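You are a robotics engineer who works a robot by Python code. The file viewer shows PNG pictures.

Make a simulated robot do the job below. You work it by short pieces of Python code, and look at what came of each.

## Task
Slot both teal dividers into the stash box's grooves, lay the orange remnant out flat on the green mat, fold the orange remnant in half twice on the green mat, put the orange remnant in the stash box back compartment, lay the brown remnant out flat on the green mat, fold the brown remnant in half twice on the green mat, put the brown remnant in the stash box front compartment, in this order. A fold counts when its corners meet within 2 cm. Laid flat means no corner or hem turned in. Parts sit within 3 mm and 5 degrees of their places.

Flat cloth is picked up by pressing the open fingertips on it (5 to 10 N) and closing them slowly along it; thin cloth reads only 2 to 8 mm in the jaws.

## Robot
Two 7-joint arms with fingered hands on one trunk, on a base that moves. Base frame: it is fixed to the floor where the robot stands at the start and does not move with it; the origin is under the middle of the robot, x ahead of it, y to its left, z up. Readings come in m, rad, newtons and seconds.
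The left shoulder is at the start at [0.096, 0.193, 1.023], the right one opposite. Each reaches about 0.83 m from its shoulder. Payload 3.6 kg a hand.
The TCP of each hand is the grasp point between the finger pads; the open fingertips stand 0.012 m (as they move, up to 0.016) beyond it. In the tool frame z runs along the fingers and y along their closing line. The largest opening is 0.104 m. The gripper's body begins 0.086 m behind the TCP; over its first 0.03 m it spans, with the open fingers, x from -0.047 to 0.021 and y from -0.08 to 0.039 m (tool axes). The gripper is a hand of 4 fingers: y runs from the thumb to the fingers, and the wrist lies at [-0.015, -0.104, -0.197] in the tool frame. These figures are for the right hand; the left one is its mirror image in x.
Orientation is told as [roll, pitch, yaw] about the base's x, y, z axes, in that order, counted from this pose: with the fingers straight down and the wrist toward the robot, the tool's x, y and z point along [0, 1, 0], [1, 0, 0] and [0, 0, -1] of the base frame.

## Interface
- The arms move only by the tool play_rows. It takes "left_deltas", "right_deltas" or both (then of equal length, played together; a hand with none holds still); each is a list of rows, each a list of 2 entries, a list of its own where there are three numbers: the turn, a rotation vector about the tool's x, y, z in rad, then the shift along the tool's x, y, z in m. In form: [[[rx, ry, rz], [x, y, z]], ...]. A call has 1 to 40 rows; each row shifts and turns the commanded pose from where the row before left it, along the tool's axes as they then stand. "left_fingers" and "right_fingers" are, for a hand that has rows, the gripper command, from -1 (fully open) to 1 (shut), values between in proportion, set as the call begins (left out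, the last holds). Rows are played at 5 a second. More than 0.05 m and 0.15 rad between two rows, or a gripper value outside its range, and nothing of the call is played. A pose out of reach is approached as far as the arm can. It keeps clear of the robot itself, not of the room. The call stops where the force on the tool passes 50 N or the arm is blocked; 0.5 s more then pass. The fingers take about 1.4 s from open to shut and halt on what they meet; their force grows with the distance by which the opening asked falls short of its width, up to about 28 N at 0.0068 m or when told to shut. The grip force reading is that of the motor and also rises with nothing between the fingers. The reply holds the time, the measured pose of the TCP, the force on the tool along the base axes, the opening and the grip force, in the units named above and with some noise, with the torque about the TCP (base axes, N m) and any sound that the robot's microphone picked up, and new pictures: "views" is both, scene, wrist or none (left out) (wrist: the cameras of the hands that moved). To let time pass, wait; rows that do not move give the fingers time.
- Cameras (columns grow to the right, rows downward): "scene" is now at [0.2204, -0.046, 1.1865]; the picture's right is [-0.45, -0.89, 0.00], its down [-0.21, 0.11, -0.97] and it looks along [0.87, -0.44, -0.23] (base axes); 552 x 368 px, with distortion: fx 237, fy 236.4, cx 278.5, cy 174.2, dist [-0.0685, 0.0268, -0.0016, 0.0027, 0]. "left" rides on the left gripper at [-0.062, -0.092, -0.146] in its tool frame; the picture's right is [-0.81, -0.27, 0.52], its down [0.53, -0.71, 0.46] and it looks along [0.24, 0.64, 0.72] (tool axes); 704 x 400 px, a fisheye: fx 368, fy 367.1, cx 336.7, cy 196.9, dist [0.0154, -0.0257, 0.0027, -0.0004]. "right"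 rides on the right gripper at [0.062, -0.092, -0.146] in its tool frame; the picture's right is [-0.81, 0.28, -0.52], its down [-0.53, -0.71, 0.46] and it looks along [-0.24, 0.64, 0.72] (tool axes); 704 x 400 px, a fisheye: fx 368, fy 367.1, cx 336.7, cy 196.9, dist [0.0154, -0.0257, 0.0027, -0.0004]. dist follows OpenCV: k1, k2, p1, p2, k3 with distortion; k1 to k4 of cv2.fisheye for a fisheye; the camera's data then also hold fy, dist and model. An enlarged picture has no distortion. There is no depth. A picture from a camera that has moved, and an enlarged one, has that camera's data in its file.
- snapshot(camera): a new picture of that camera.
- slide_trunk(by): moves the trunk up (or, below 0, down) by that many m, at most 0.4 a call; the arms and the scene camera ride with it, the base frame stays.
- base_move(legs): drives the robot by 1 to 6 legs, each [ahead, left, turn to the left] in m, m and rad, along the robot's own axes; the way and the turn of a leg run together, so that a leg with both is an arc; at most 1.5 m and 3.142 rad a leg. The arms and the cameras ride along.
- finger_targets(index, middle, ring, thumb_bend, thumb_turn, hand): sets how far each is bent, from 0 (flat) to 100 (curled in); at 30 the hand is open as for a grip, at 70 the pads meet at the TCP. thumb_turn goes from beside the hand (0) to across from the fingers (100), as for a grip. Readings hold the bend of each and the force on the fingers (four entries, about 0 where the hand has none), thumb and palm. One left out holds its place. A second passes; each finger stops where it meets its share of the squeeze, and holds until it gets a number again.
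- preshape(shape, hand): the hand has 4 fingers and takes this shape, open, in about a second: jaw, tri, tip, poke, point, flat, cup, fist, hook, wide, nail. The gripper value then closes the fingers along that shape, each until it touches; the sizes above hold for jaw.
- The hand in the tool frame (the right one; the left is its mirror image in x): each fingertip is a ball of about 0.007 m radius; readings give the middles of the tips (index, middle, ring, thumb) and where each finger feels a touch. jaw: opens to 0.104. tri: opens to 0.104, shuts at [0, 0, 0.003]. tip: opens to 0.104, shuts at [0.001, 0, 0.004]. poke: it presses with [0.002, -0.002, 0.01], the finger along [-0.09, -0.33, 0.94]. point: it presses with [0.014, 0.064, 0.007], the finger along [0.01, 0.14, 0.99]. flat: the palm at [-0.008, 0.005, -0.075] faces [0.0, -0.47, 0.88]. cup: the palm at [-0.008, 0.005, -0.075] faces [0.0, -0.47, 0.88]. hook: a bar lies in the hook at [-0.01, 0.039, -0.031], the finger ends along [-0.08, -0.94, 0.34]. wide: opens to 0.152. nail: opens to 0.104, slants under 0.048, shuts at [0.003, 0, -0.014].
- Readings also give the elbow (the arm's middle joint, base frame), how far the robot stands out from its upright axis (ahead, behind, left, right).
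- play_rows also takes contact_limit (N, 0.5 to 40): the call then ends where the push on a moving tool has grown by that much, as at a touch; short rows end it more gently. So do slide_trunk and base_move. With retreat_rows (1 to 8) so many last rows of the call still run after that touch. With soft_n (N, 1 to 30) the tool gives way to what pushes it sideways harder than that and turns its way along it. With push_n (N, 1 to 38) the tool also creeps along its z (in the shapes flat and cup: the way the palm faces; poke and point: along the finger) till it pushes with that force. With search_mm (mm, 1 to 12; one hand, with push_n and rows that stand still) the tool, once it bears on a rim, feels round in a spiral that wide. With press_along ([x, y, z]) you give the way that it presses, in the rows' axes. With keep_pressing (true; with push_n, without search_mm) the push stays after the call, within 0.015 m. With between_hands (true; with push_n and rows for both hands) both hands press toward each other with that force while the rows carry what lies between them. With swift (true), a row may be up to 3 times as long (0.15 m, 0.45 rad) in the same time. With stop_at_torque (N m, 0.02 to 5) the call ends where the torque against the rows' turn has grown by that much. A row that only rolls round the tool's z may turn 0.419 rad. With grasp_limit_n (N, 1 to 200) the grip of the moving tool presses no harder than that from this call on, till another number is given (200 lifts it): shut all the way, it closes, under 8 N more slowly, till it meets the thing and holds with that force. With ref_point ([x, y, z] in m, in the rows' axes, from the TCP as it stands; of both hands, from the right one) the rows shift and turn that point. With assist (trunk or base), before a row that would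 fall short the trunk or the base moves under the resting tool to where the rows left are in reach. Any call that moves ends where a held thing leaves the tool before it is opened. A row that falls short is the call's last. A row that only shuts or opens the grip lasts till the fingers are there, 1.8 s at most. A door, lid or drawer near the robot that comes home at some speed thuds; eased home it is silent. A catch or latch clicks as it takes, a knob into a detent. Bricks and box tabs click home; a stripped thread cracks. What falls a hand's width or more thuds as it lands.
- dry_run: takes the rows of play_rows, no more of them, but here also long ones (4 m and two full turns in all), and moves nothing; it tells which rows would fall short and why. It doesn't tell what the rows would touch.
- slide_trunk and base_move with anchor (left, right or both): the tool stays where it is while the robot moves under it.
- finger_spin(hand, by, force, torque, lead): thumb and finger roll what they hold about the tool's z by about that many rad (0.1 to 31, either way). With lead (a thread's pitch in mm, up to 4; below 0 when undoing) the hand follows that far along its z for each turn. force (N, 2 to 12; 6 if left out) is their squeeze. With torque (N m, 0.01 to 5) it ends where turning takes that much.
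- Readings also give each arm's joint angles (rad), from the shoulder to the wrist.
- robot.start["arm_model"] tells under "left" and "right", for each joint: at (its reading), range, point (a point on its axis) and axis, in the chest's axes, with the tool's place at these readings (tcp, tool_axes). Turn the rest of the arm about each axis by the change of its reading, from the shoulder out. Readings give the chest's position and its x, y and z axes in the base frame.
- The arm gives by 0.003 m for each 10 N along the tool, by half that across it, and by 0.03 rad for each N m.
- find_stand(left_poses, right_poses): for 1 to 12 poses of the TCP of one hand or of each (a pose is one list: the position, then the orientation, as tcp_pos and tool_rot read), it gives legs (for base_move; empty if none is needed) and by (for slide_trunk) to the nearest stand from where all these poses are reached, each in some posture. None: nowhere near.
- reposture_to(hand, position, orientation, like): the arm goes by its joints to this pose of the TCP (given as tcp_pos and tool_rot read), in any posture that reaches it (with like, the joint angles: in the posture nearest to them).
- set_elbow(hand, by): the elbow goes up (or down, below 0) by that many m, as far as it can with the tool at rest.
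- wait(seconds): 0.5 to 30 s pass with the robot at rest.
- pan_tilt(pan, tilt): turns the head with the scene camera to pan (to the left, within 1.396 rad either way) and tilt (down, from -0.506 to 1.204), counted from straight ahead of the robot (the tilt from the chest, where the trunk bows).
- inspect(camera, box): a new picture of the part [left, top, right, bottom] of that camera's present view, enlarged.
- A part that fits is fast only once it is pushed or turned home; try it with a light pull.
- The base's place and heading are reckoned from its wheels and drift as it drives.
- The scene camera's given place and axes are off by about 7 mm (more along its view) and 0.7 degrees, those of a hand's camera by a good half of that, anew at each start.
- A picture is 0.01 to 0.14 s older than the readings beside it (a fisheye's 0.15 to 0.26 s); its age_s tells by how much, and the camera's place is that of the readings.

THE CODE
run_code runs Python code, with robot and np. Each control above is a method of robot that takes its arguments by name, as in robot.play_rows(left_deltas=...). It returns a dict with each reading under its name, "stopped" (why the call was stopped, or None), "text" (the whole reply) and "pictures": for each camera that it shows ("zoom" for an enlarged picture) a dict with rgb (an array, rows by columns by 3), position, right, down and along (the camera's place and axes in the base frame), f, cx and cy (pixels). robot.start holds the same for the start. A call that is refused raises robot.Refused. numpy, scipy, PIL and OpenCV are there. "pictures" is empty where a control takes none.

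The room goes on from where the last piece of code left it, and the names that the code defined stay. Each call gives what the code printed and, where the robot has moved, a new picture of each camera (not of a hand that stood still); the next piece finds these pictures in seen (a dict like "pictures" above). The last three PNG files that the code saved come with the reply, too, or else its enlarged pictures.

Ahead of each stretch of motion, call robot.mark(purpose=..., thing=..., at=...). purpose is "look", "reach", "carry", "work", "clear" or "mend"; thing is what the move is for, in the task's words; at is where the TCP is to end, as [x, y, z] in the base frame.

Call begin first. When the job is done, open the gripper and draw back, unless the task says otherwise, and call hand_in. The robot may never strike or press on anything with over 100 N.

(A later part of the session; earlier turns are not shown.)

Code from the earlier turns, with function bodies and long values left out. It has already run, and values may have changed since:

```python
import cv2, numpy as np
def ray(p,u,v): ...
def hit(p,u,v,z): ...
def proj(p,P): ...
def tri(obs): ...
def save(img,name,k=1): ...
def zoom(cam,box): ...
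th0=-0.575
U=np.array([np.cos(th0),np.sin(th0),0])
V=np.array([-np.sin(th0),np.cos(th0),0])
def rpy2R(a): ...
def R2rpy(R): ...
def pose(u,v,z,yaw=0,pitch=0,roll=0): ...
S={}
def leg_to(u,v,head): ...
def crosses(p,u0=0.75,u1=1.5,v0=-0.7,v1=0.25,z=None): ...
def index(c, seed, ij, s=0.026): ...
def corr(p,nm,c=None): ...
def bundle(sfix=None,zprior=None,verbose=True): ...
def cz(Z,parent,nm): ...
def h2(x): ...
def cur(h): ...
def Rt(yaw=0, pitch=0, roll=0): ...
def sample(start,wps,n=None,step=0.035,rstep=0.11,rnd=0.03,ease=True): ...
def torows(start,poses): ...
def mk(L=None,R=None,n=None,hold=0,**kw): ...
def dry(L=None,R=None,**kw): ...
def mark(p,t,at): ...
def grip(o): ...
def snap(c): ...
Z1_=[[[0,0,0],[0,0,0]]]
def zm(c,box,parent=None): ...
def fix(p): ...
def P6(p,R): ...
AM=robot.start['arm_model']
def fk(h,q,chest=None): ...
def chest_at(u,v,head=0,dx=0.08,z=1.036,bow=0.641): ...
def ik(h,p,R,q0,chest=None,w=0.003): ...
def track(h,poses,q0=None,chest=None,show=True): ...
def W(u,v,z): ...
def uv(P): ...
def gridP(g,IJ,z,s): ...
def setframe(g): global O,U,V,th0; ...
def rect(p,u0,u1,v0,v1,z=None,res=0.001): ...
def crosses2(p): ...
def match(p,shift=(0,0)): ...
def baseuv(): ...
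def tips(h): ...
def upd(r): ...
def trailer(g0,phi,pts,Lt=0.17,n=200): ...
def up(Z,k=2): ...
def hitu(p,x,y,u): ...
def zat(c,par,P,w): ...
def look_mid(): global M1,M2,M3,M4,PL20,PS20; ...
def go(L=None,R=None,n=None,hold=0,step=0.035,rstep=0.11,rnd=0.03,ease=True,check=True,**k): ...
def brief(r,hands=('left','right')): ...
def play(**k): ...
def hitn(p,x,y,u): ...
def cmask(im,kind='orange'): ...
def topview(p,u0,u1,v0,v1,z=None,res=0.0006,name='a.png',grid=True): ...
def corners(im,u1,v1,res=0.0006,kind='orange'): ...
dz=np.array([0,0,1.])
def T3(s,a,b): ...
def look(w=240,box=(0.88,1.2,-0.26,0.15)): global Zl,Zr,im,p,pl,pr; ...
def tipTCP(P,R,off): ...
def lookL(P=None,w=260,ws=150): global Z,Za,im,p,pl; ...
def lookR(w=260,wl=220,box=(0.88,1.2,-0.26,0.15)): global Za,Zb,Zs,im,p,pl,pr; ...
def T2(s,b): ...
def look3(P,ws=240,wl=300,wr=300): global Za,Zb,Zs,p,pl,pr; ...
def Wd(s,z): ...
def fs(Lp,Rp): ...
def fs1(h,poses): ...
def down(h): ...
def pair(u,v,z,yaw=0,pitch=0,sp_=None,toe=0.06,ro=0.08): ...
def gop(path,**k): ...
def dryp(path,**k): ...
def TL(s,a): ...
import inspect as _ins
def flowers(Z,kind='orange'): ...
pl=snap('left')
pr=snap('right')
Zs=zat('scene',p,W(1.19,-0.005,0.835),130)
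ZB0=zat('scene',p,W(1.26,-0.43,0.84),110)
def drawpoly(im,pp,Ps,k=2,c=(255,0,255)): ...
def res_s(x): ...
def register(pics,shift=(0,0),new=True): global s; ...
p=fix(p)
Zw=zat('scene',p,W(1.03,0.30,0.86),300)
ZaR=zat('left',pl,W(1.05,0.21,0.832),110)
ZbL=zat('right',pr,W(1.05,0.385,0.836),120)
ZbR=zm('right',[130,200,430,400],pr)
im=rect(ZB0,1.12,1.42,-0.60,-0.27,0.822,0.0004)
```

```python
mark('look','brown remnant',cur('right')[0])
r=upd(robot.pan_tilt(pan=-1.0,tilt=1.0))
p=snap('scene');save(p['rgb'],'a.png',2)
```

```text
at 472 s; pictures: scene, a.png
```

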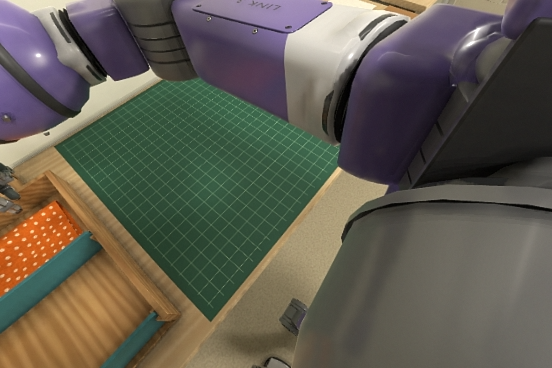

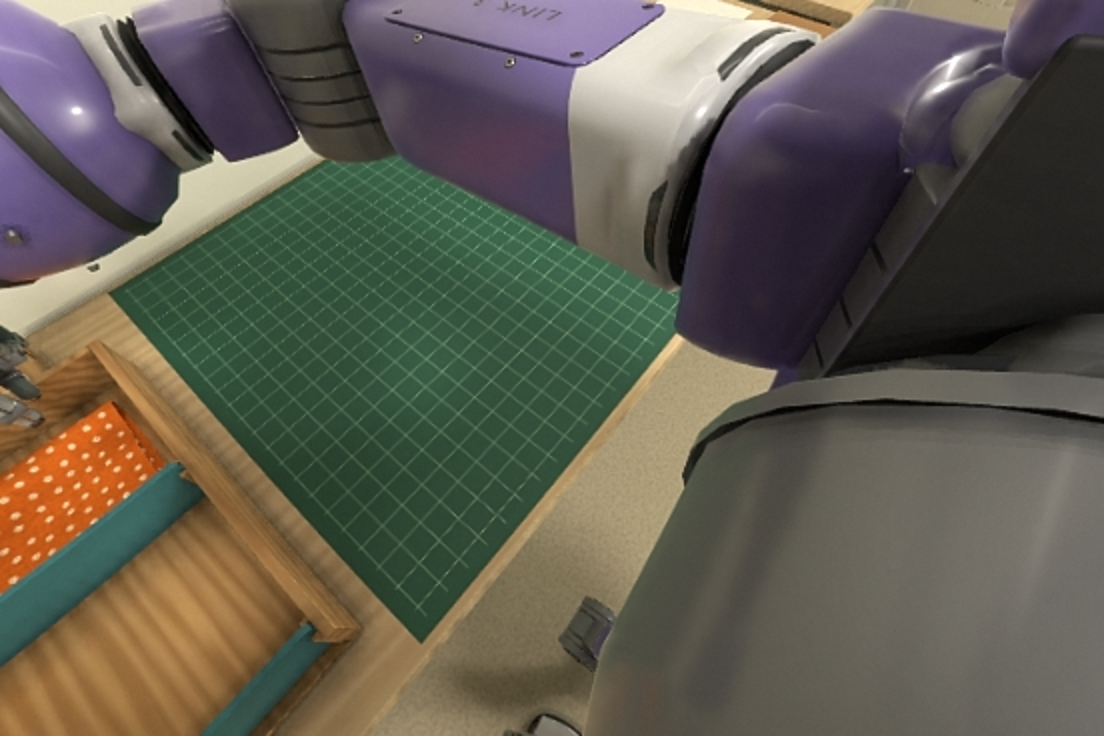

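```python
p0=robot.start['pictures']['scene']
im=cv2.resize(p0['rgb'],None,fx=2,fy=2,interpolation=cv2.INTER_CUBIC)
save(im,'a.png')
print([uv(hit(p,x/2,y/2,0)).round(2) for x,y in[(690,345),(775,375),(700,440),(600,590)]])
```

```text
[array([ 0.85, -0.83,  0.  ]), array([ 0.59, -0.9 ,  0.  ]), array([ 0.67, -0.57,  0.  ]), array([ 0.67, -0.07,  0.  ])]
at 472 s; pictures: a.png
```

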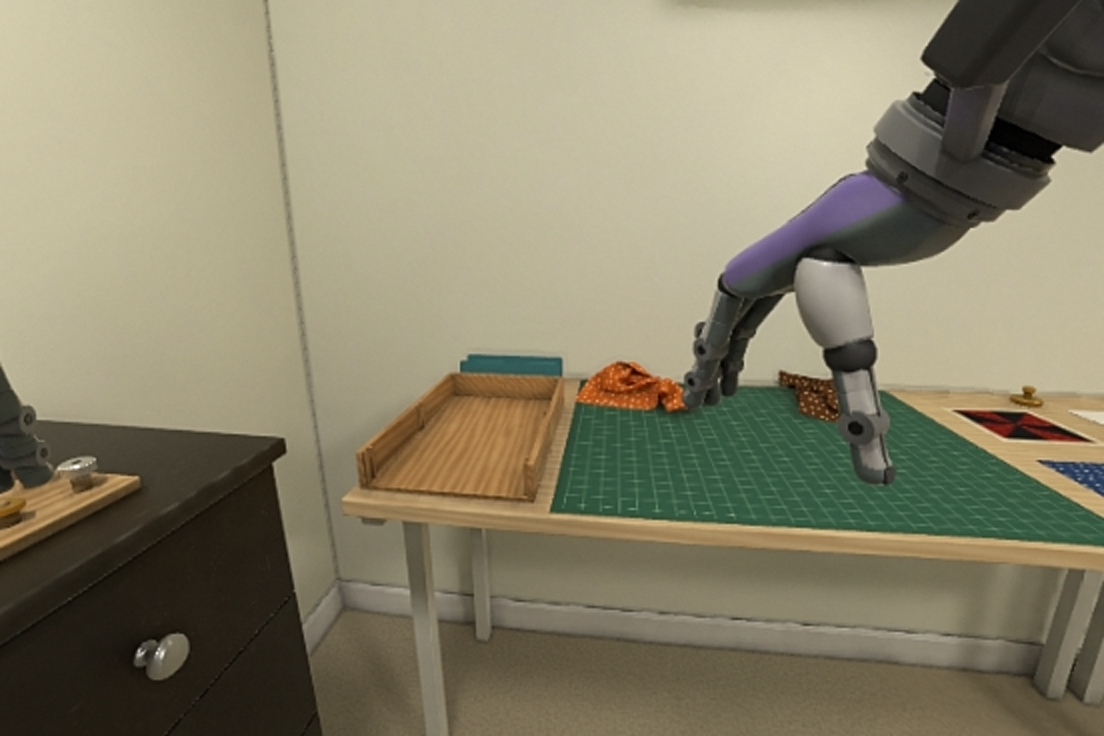

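```python
pL,Rl=cur('left');pR,Rr=cur('right')
mark('reach','brown remnant',W(1.143,0.07,0.97))
go(L=[(W(1.12,0.367,0.962),Rt(0,-0.03,-0.05)),(W(1.056,0.362,0.97),Rt(0.05,0.0,-0.04))],R=[(W(1.145,0.19,0.962),Rt(0.15,-0.05,0.06)),(W(1.143,0.07,0.97),Rt(0.35,0,0.04))],left_fingers=grip(0.046),right_fingers=grip(0.046))
leg=leg_to(0.58,-0.46,th0+0.05);print(leg)
mark('reach','brown remnant',W(1.165,-0.55,0.97))
r=upd(robot.base_move(legs=[leg]));brief(r,['left','right']);print(baseuv(),r['stopped'])
r=upd(robot.pan_tilt(pan=0.05,tilt=0.85))
p=snap('scene');register([p]);p=fix(p);print(baseuv())
look3(W(1.24,-0.42,0.835),ws=130,wl=330,wr=330)
```

```text
t 474.1 stopped None
left [1.0558 0.3614 0.9698] F [0.8, 0.7, -0.4] open 0.0438 gf 0.1 ff [0.0, 0.0, 0.1, 0.1, 0.1, 0.1] elb [0.76 0.6  1.14] q [ 1.77  1.01 -1.29  2.08  0.93 -1.3   1.06]
right [1.142  0.0714 0.9699] F [0.3, -0.1, -0.3] open 0.0449 gf 0.1 ff [0.1, 0.0, 0.0, 0.0, 0.0, 0.1] elb [ 0.9  -0.23  1.17] q [ 2.02  0.78 -1.58  1.79  1.09 -1.06  0.89]
[-0.018119503074704585, -0.5942967876974408, -0.044542910474182906]
t 480.0 stopped None
left [ 1.0911 -0.2631  0.9694] F [0.1, 0.4, -1.0] open 0.0438 gf 0.0 ff [0.0, 0.0, 0.0, 0.0, 0.1, 0.0] elb [ 0.81 -0.01  1.14] q [ 1.77  1.01 -1.29  2.08  0.94 -1.3   1.06]
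right [ 1.1651 -0.5582  0.9693] F [0.2, -0.3, 0.3] open 0.0449 gf 0.0 ff [0.1, 0.1, 0.1, 0.0, 0.1, 0.0] elb [ 0.91 -0.85  1.18] q [ 2.02  0.78 -1.58  1.78  1.09 -1.07  0.89]
[ 0.579  -0.4694  0.0535] None
scene 1066 439 seen minus expected mm [1.5844 0.9863] [-0.  0.] [22. 28.]
g [ 1.3569  0.132  -0.0039] rms 0.2795392057763862
[ 0.5764 -0.4696  0.051 ]
at 482 s; pictures: scene, right, left, a.png, b.png
```

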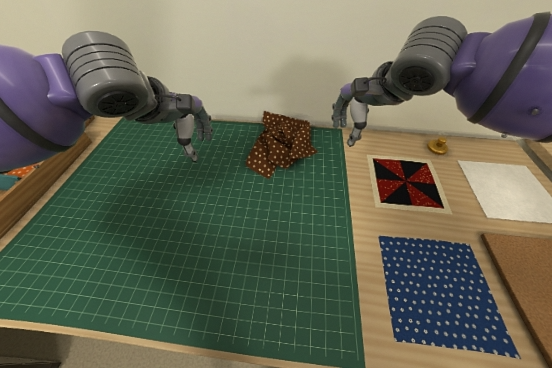

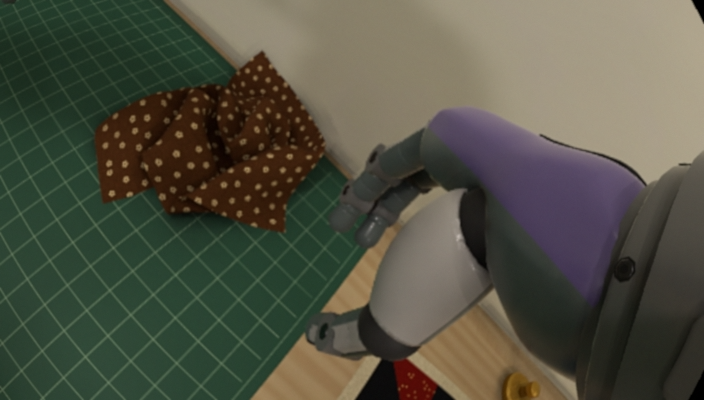

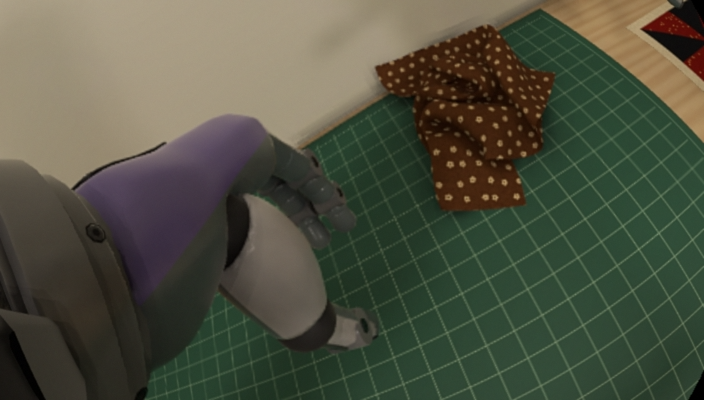

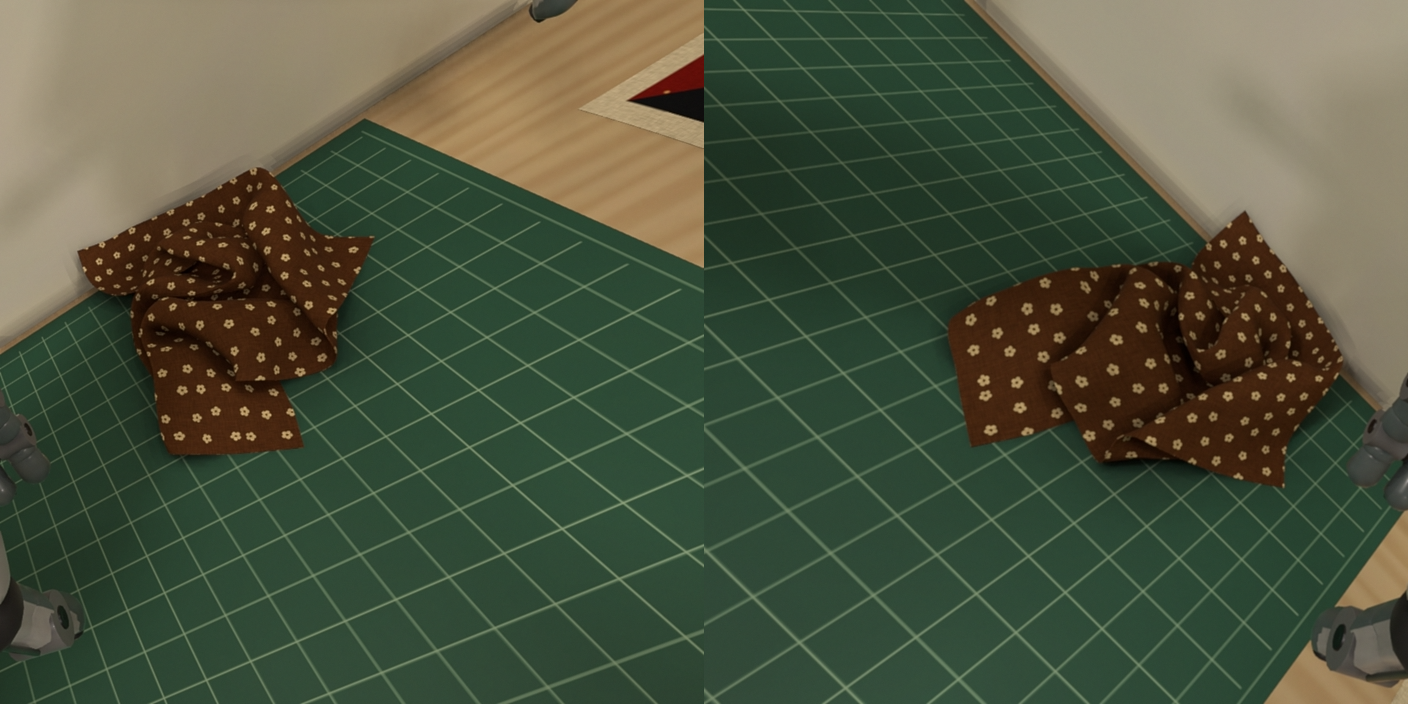

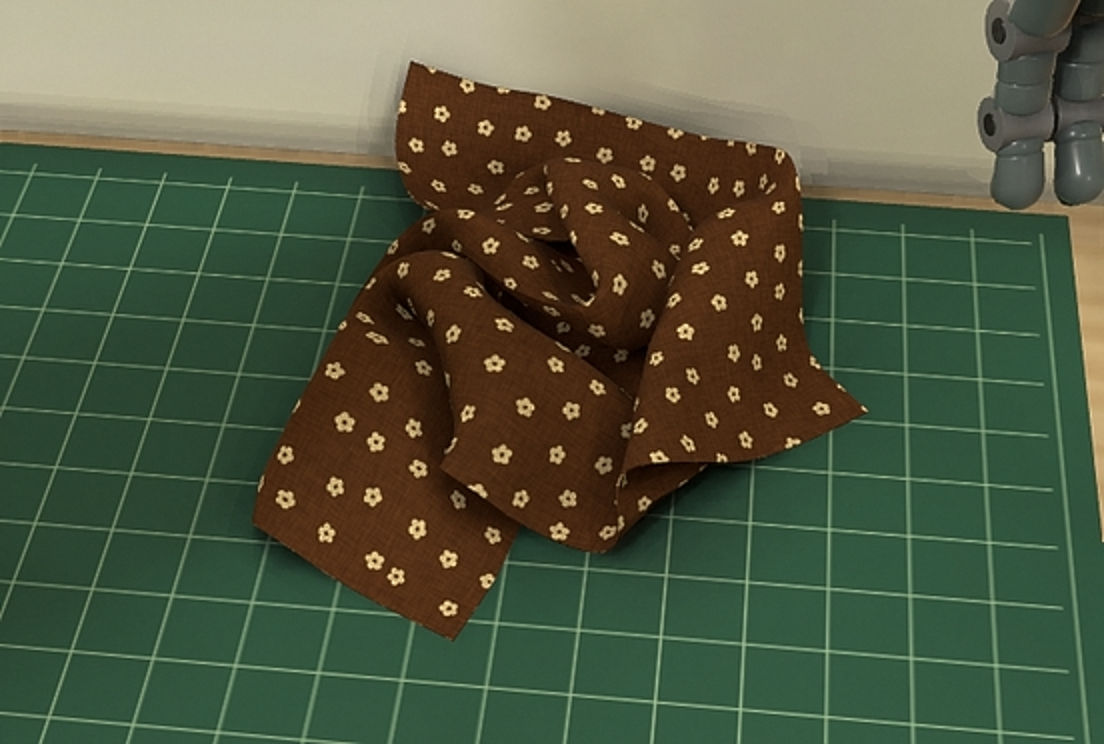

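```python
Za=zat('left',pl,W(1.20,-0.40,0.835),150);Zb=zat('right',pr,W(1.20,-0.42,0.835),170)
def bright(im,g=0.6): return (255*(im/255.)**g).astype(np.uint8)
save(np.hstack([bright(Za['rgb']),bright(Zb['rgb'])]),'a.png')
Zs=zat('scene',p,W(1.20,-0.42,0.835),85);save(bright(Zs['rgb']),'b.png',2)
```

```text
at 482 s; pictures: a.png, b.png
```

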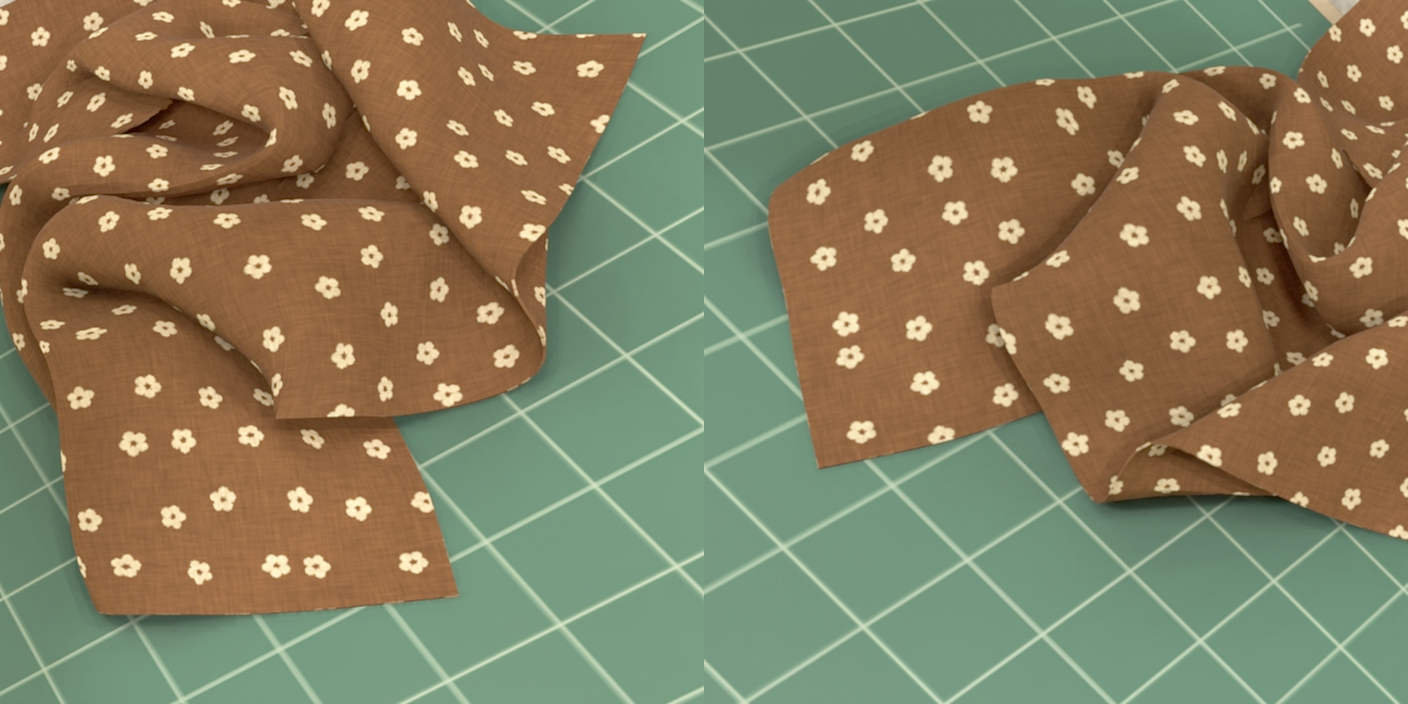

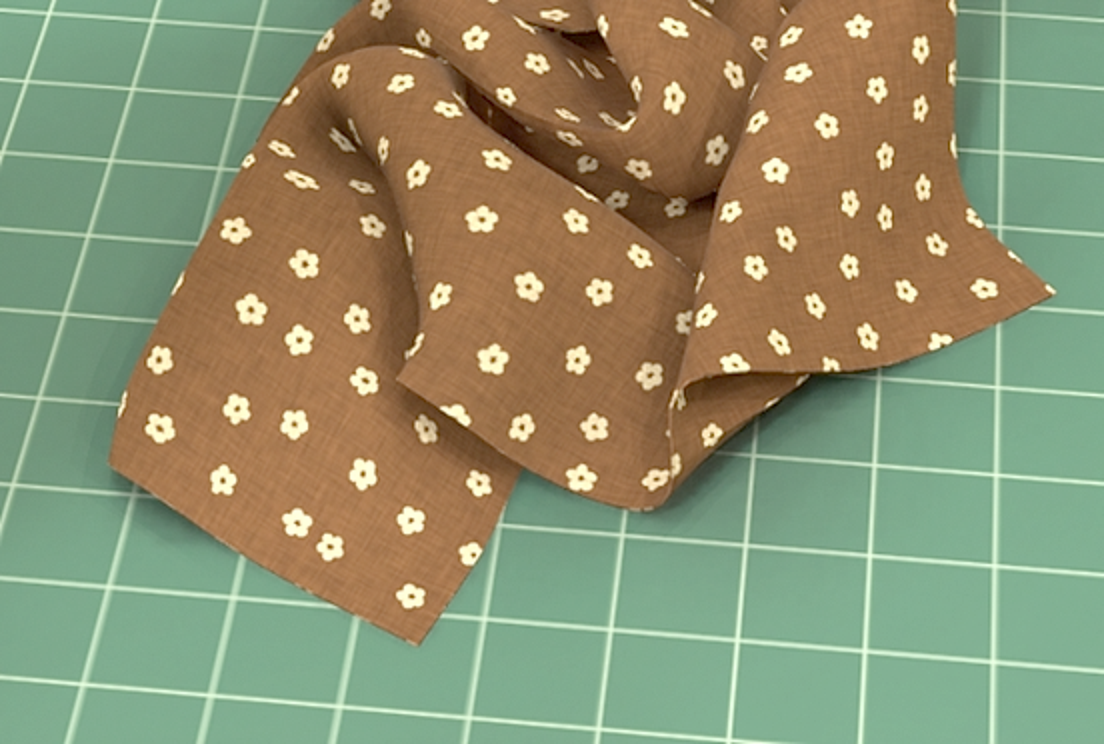

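```python
def T3(s_,a,b):
    X,e=tri([(Zs,h2(s_[0]),h2(s_[1])),(Za,*a),(Zb,b[0]-704,b[1])]);return uv(X).round(4),e
print('C2',T3((415,643),(459,596),(818,468)))
print('C2 hemA flower',T3((470,553),(423,501),(941,435)))
print('C2 flower',T3((410,596),(413,562),(861,431)))
print('flower',T3((296,522),(277,566),(850,356)),T3((410,520),(357,508),(925,382)),T3((363,473),(300,499),(918,328)))
print('apex',T3((398,377),(275,418),(992,290)))
print('C4',TL((1052,293),(646,34)))
print('C4 flowers',TL((985,288),(590,69)),TL((938,342),(600,124)),TL((906,290),(543,108)),TL((936,244),(524,68)),TL((972,217),(524,36)),TL((867,337),(559,154)))
print('k',T3((690,380),(530,243),(1160,445)))
```

```text
C2 (array([ 1.1376, -0.3974,  0.82  ]), [0.0016, 0.0006, 0.0011])
C2 hemA flower (array([ 1.1629, -0.4054,  0.8199]), [0.0013, 0.0005, 0.0009])
C2 flower (array([ 1.1502, -0.3946,  0.8199]), [0.0012, 0.0005, 0.0008])
flower (array([ 1.1659, -0.3707,  0.8179]), [0.0044, 0.0014, 0.0056]) (array([ 1.1686, -0.3923,  0.8222]), [0.0012, 0.0005, 0.0007]) (array([ 1.1745, -0.382 ,  0.8289]), [0.0011, 0.0005, 0.0006])
apex (array([ 1.1906, -0.3873,  0.8407]), [0.0011, 0.0002, 0.001])
C4 (array([ 1.2488, -0.5229,  0.8237]), [0.0006, 0.0006])
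C4 flowers (array([ 1.2493, -0.5083,  0.823 ]), [0.0003, 0.0003]) (array([ 1.2315, -0.4983,  0.823 ]), [0.0005, 0.0005]) (array([ 1.2423, -0.4908,  0.8274]), [0.0004, 0.0004]) (array([ 1.2591, -0.4972,  0.8259]), [0.0002, 0.0002]) (array([ 1.2709, -0.5052,  0.8239]), [0.0002, 0.0002]) (array([ 1.2245, -0.4826,  0.8299]), [0.0005, 0.0005])
k (array([ 1.1856, -0.4487,  0.8541]), [0.0029, 0.0026, 0.0013])
at 482 s; pictures: none, as the robot has not moved
```

```python
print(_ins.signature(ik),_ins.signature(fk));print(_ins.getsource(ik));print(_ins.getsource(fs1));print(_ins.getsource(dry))
for yaw in (0.6,0.8,1.0,1.2):
    print(yaw);dry(L=[(W(1.165,-0.385,0.88),Rt(yaw,0,0)),(W(1.165,-0.385,0.83),Rt(yaw,0,0))],R=[(W(1.24,-0.6,0.92),Rt(0.4,0,0.05))]*2)
dry(R=[(W(1.254,-0.499,0.88),Rt(0.65,0,0)),(W(1.254,-0.499,0.83),Rt(0.65,0,0))])
```

```text
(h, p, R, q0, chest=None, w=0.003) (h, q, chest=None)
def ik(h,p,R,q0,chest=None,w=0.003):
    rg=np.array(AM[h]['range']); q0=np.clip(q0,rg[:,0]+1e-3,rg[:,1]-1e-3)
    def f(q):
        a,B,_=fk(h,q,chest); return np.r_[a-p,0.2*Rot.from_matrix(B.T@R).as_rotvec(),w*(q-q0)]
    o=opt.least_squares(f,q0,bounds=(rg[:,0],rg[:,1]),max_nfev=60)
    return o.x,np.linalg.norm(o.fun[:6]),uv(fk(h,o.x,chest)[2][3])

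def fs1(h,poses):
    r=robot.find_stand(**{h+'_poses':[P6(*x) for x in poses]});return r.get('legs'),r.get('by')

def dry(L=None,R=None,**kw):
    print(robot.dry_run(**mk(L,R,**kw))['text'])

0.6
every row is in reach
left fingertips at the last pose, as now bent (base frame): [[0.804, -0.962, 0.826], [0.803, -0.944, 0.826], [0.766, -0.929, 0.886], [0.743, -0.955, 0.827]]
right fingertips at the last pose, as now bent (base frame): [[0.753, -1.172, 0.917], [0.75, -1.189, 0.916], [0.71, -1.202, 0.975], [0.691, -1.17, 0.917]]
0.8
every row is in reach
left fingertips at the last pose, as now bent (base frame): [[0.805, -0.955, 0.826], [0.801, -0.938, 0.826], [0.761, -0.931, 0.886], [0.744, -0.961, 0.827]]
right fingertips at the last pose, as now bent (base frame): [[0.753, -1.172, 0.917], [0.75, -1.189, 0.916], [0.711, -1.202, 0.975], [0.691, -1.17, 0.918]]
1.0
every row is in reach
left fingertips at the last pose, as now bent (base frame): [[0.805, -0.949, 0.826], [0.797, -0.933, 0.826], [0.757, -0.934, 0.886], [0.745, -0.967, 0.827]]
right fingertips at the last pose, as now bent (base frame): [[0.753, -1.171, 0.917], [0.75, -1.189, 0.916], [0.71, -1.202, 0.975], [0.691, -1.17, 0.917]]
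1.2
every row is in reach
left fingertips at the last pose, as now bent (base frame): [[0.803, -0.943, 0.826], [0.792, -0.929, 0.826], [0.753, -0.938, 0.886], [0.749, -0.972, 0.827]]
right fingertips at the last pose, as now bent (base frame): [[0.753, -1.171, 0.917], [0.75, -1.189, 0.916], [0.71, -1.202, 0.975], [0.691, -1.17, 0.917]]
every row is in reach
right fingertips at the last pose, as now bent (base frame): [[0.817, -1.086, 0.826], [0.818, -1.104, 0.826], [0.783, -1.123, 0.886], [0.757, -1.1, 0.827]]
at 482 s; pictures: scene
```

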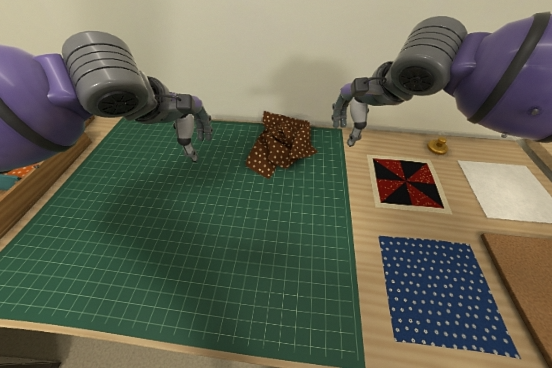

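```python
Rc4=Rt(0.65,0.0,0.03); tR=W(1.2544,-0.4987,0.833)
Rc2=Rt(1.05,0.0,-0.03)
q=ik('left',W(1.165,-0.385,0.833),Rc2,np.array(S['left_joint angles']));print(q,np.array(AM['left']['range']).round(2))
mark('reach','brown remnant',tR)
go(L=[(W(1.12,-0.29,0.94),Rt(0.35,0,-0.04)),(W(1.14,-0.315,0.91),Rt(0.6,0,-0.04))],R=[(tR+dz*0.07-0.015*U-0.015*V,Rc4),(tR+dz*0.018,Rc4)],left_fingers=grip(0.04),right_fingers=grip(0.04),hold=2)
tips('right')
look3(W(1.25,-0.50,0.83),ws=80,wl=130,wr=170)
save(np.hstack([bright(Za['rgb']),bright(Zb['rgb'])]),'a.png');save(bright(Zs['rgb']),'b.png',2)
```

```text
(array([ 1.6318,  0.1716, -1.4272,  1.2436,  0.5772, -1.7791,  2.0245]), np.float64(0.000107929989385446), array([ 0.9192, -0.2368,  1.0602])) [[-1.15  2.97]
 [-0.4   2.57]
 [-2.57  2.57]
 [ 0.03  2.51]
 [-2.86  2.86]
 [-2.01  2.01]
 [-3.    3.  ]]
t 483.7 stopped None
left [ 1.1404 -0.3153  0.9104] F [0.6, 0.7, 0.5] open 0.0405 gf 0.0 ff [0.0, 0.0, 0.1, 0.1, 0.0, 0.1] elb [ 0.89 -0.11  1.1 ] q [ 1.7   0.59 -1.37  1.78  0.65 -1.67  1.66]
right [ 1.2545 -0.4983  0.8511] F [-1.2, -1.5, 0.2] open 0.0402 gf 0.0 ff [0.0, 0.1, 0.0, 0.0, 0.0, 0.0] elb [ 0.95 -0.73  1.11] q [ 1.78  0.38 -1.53  0.99  1.42 -0.74  0.02]
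tips uv [[1.2693, -0.4757, 0.8474], [1.2814, -0.489, 0.8466], [1.2651, -0.5242, 0.9051], [1.2319, -0.5158, 0.848]]
at 484 s; pictures: scene, right, left, a.png, b.png
```

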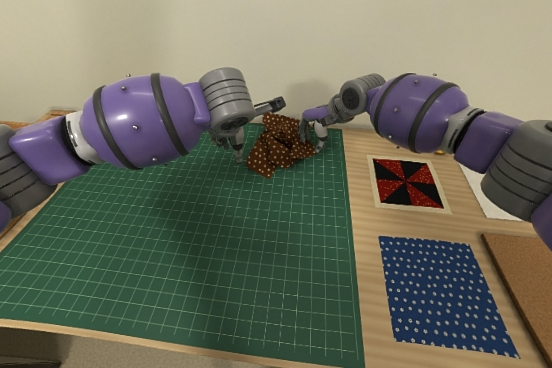

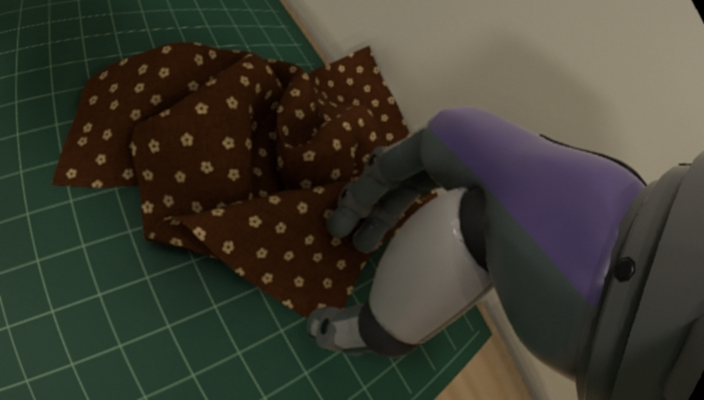

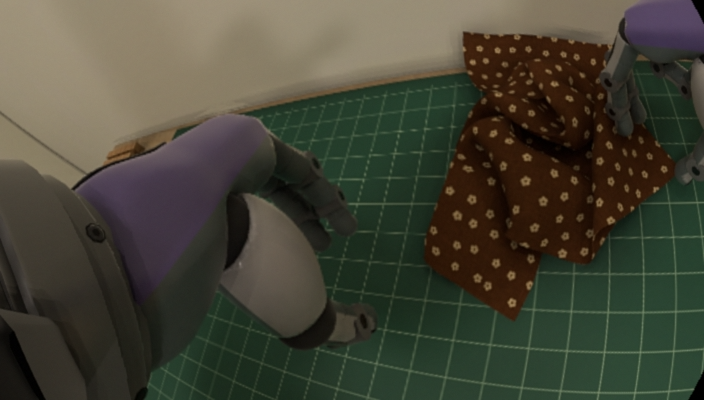

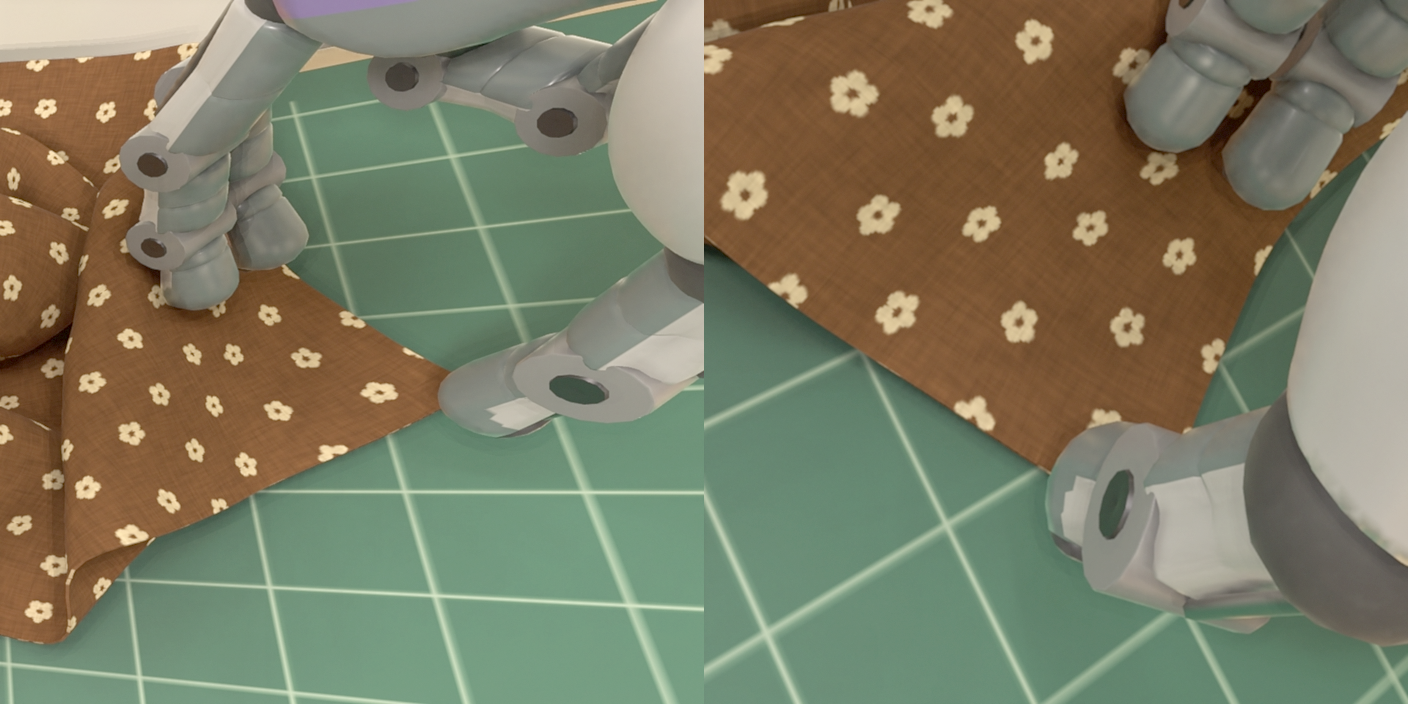

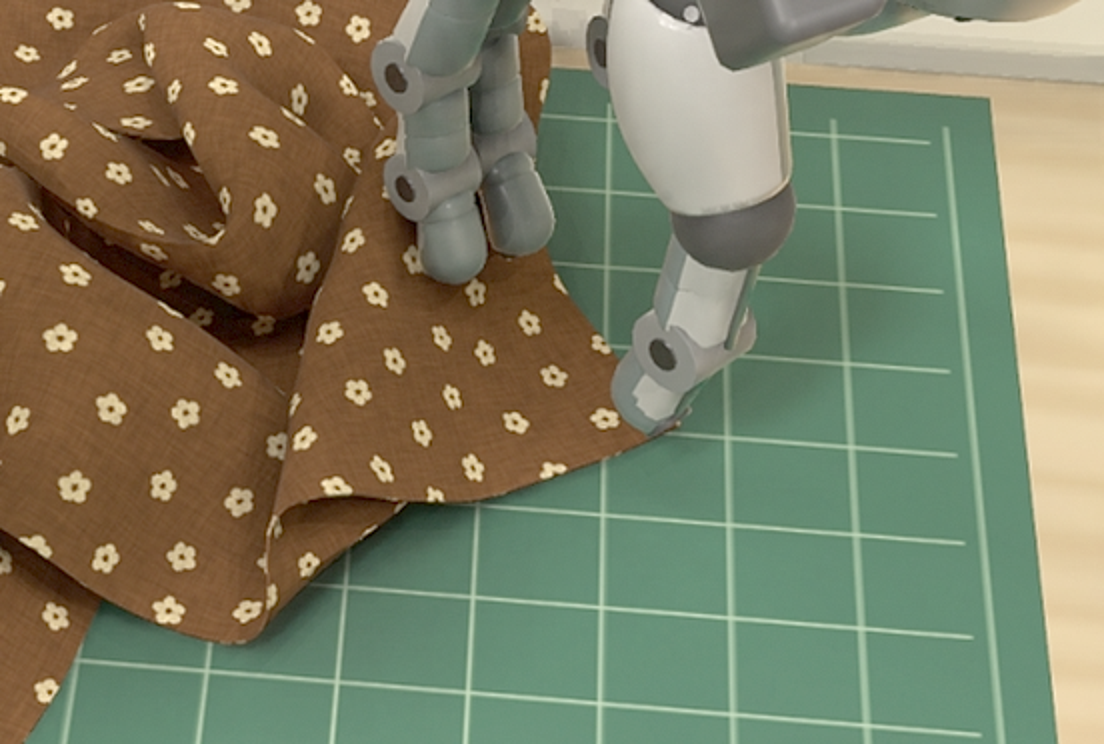

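```python
print('thumb',TL((648,393),(480,393)),'index',TL((452,248),(200,275)),'middle',TL((520,222),(272,236)))
print('C4',uv(hit(Zs,h2(679),h2(425),0.8237)).round(4),'hemA',uv(hit(Zs,h2(610),h2(458),0.823)).round(4),'hemB',uv(hit(Zs,h2(600),h2(340),0.824)).round(4))
```

```text
thumb (array([ 1.2339, -0.5186,  0.8441]), [0.0012, 0.0012]) index (array([ 1.2716, -0.4788,  0.8467]), [0.002, 0.002]) middle (array([ 1.2797, -0.4925,  0.8484]), [0.0022, 0.0022])
C4 [ 1.2455 -0.5268  0.8237] hemA [ 1.235  -0.5127  0.823 ] hemB [ 1.2695 -0.5105  0.824 ]
at 484 s; pictures: none, as the robot has not moved
```

```python
n_=0.8*U+0.6*V;t_=-0.6*U+0.8*V
tR=tR-0.0045*n_+0.004*t_
mark('work','brown remnant',tR)
go(R=[(tR+dz*0.016,Rc4),(tR+dz*0.002,Rc4)],n=5,rnd=0.002,right_fingers=grip(0.048),contact_limit=4)
r=play(right_deltas=Z1_*3,push_n=6)
tips('right')
look3(W(1.25,-0.50,0.83),ws=80,wl=130,wr=170)
save(np.hstack([bright(Za['rgb']),bright(Zb['rgb'])]),'a.png');save(bright(Zs['rgb']),'b.png',2)
```

```text
t 485.1 stopped None
right [ 1.2494 -0.4986  0.8354] F [0.5, -0.5, 0.0] open 0.0469 gf 0.0 ff [0.1, 0.0, 0.0, 0.0, 0.0, 0.1] elb [ 0.95 -0.74  1.1 ] q [ 1.78  0.38 -1.58  1.    1.41 -0.7   0.05]
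t 486.0 stopped None
right [ 1.2501 -0.4963  0.8325] F [-0.6, 0.1, 6.5] open 0.0473 gf 0.1 ff [0.0, 0.0, 0.0, 0.1, 0.0, 0.0] elb [ 0.95 -0.73  1.1 ] q [ 1.77  0.37 -1.58  0.99  1.41 -0.69  0.04]
tips uv [[1.2686, -0.471, 0.8291], [1.2804, -0.4843, 0.8279], [1.2604, -0.522, 0.8866], [1.2244, -0.5157, 0.83]]
at 486 s; pictures: scene, right, a.png, b.png
```

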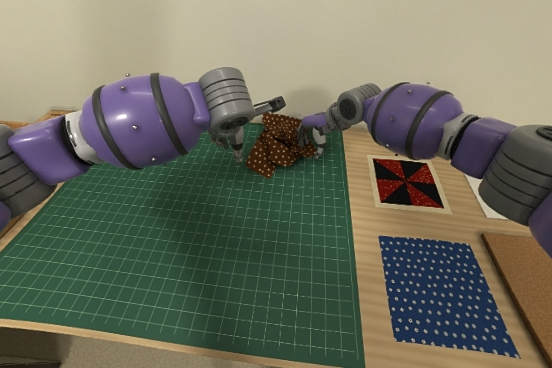

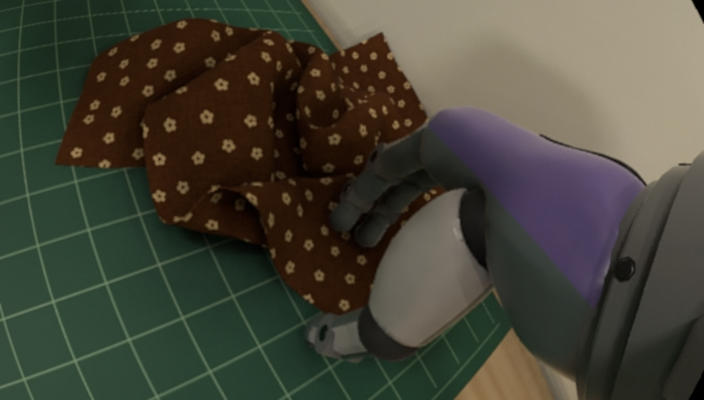

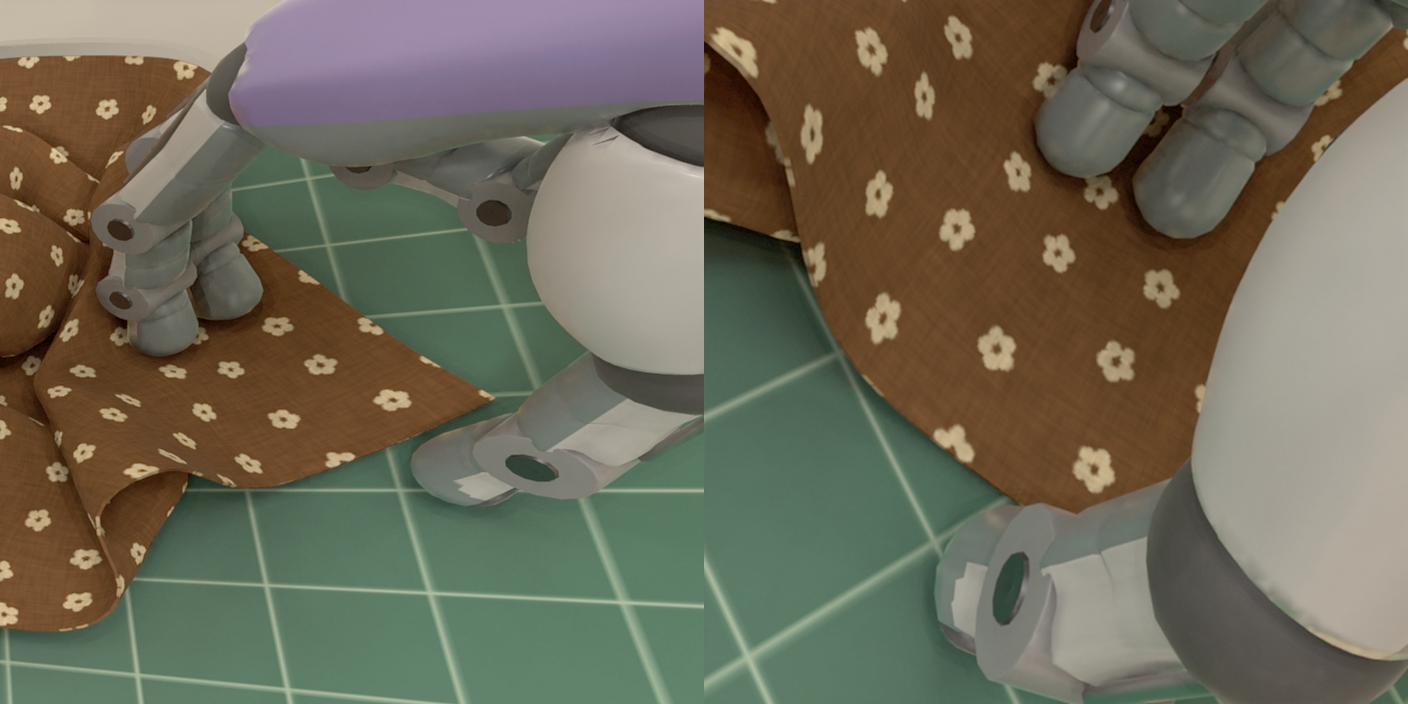

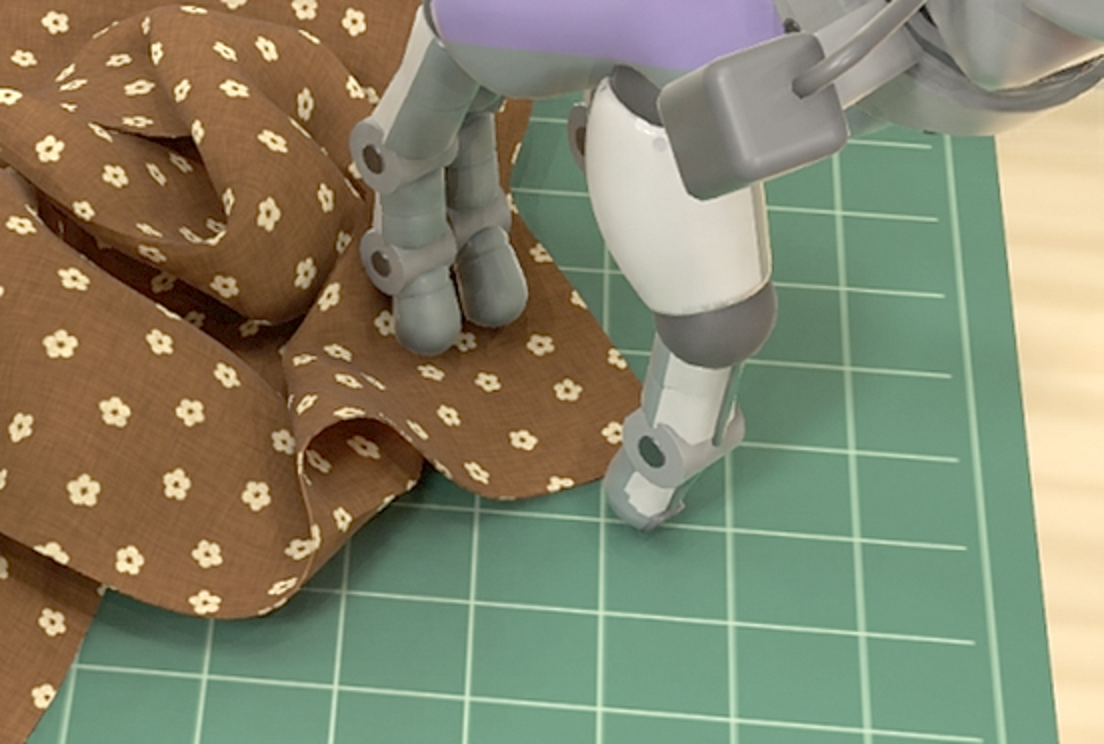

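```python
r=play(right_deltas=[[[-0.02,0,0],[0,0,0]]]+Z1_*11,push_n=6,right_fingers=1,grasp_limit_n=7)
pR,Rr=cur('right')
t=W(1.235,-0.535,0.872)
mark('carry','brown remnant',t)
go(R=[(pR+dz*0.02,Rr),(t,Rt(0.55,0.0,0.1))],step=0.015,rnd=0.015,hold=1,grasp_limit_n=15)
look3(W(1.235,-0.52,0.86),ws=100,wl=150,wr=170)
save(np.hstack([bright(Za['rgb']),bright(Zb['rgb'])]),'a.png');save(bright(Zs['rgb']),'b.png',2)
```

```text
t 489.1 stopped None
right [ 1.2502 -0.4959  0.8329] F [-0.2, 0.8, 6.3] open 0.0001 gf 6.7 ff [0.0, 0.0, 0.0, 0.0, 0.0, 0.1] elb [ 0.94 -0.73  1.1 ] q [ 1.76  0.38 -1.58  1.01  1.4  -0.67  0.06]
t 490.3 stopped stopped in row 3 (right hand): the force on the tool passed its limit at 62 N (the readings are from after the stop); the commanded pose is now the measured one
right [ 1.2461 -0.4999  0.8446] F [0.6, -0.8, 1.1] open 0.0001 gf 14.5 ff [0.0, 0.0, 0.0, 0.0, 0.0, 0.1] elb [ 0.94 -0.74  1.1 ] q [ 1.78  0.41 -1.58  1.06  1.38 -0.69  0.09]
>> ['stops so far: 1, the hardest at 62 N']
at 490 s; hardest force stop 62 N; pictures: scene, right, a.png, b.png
```

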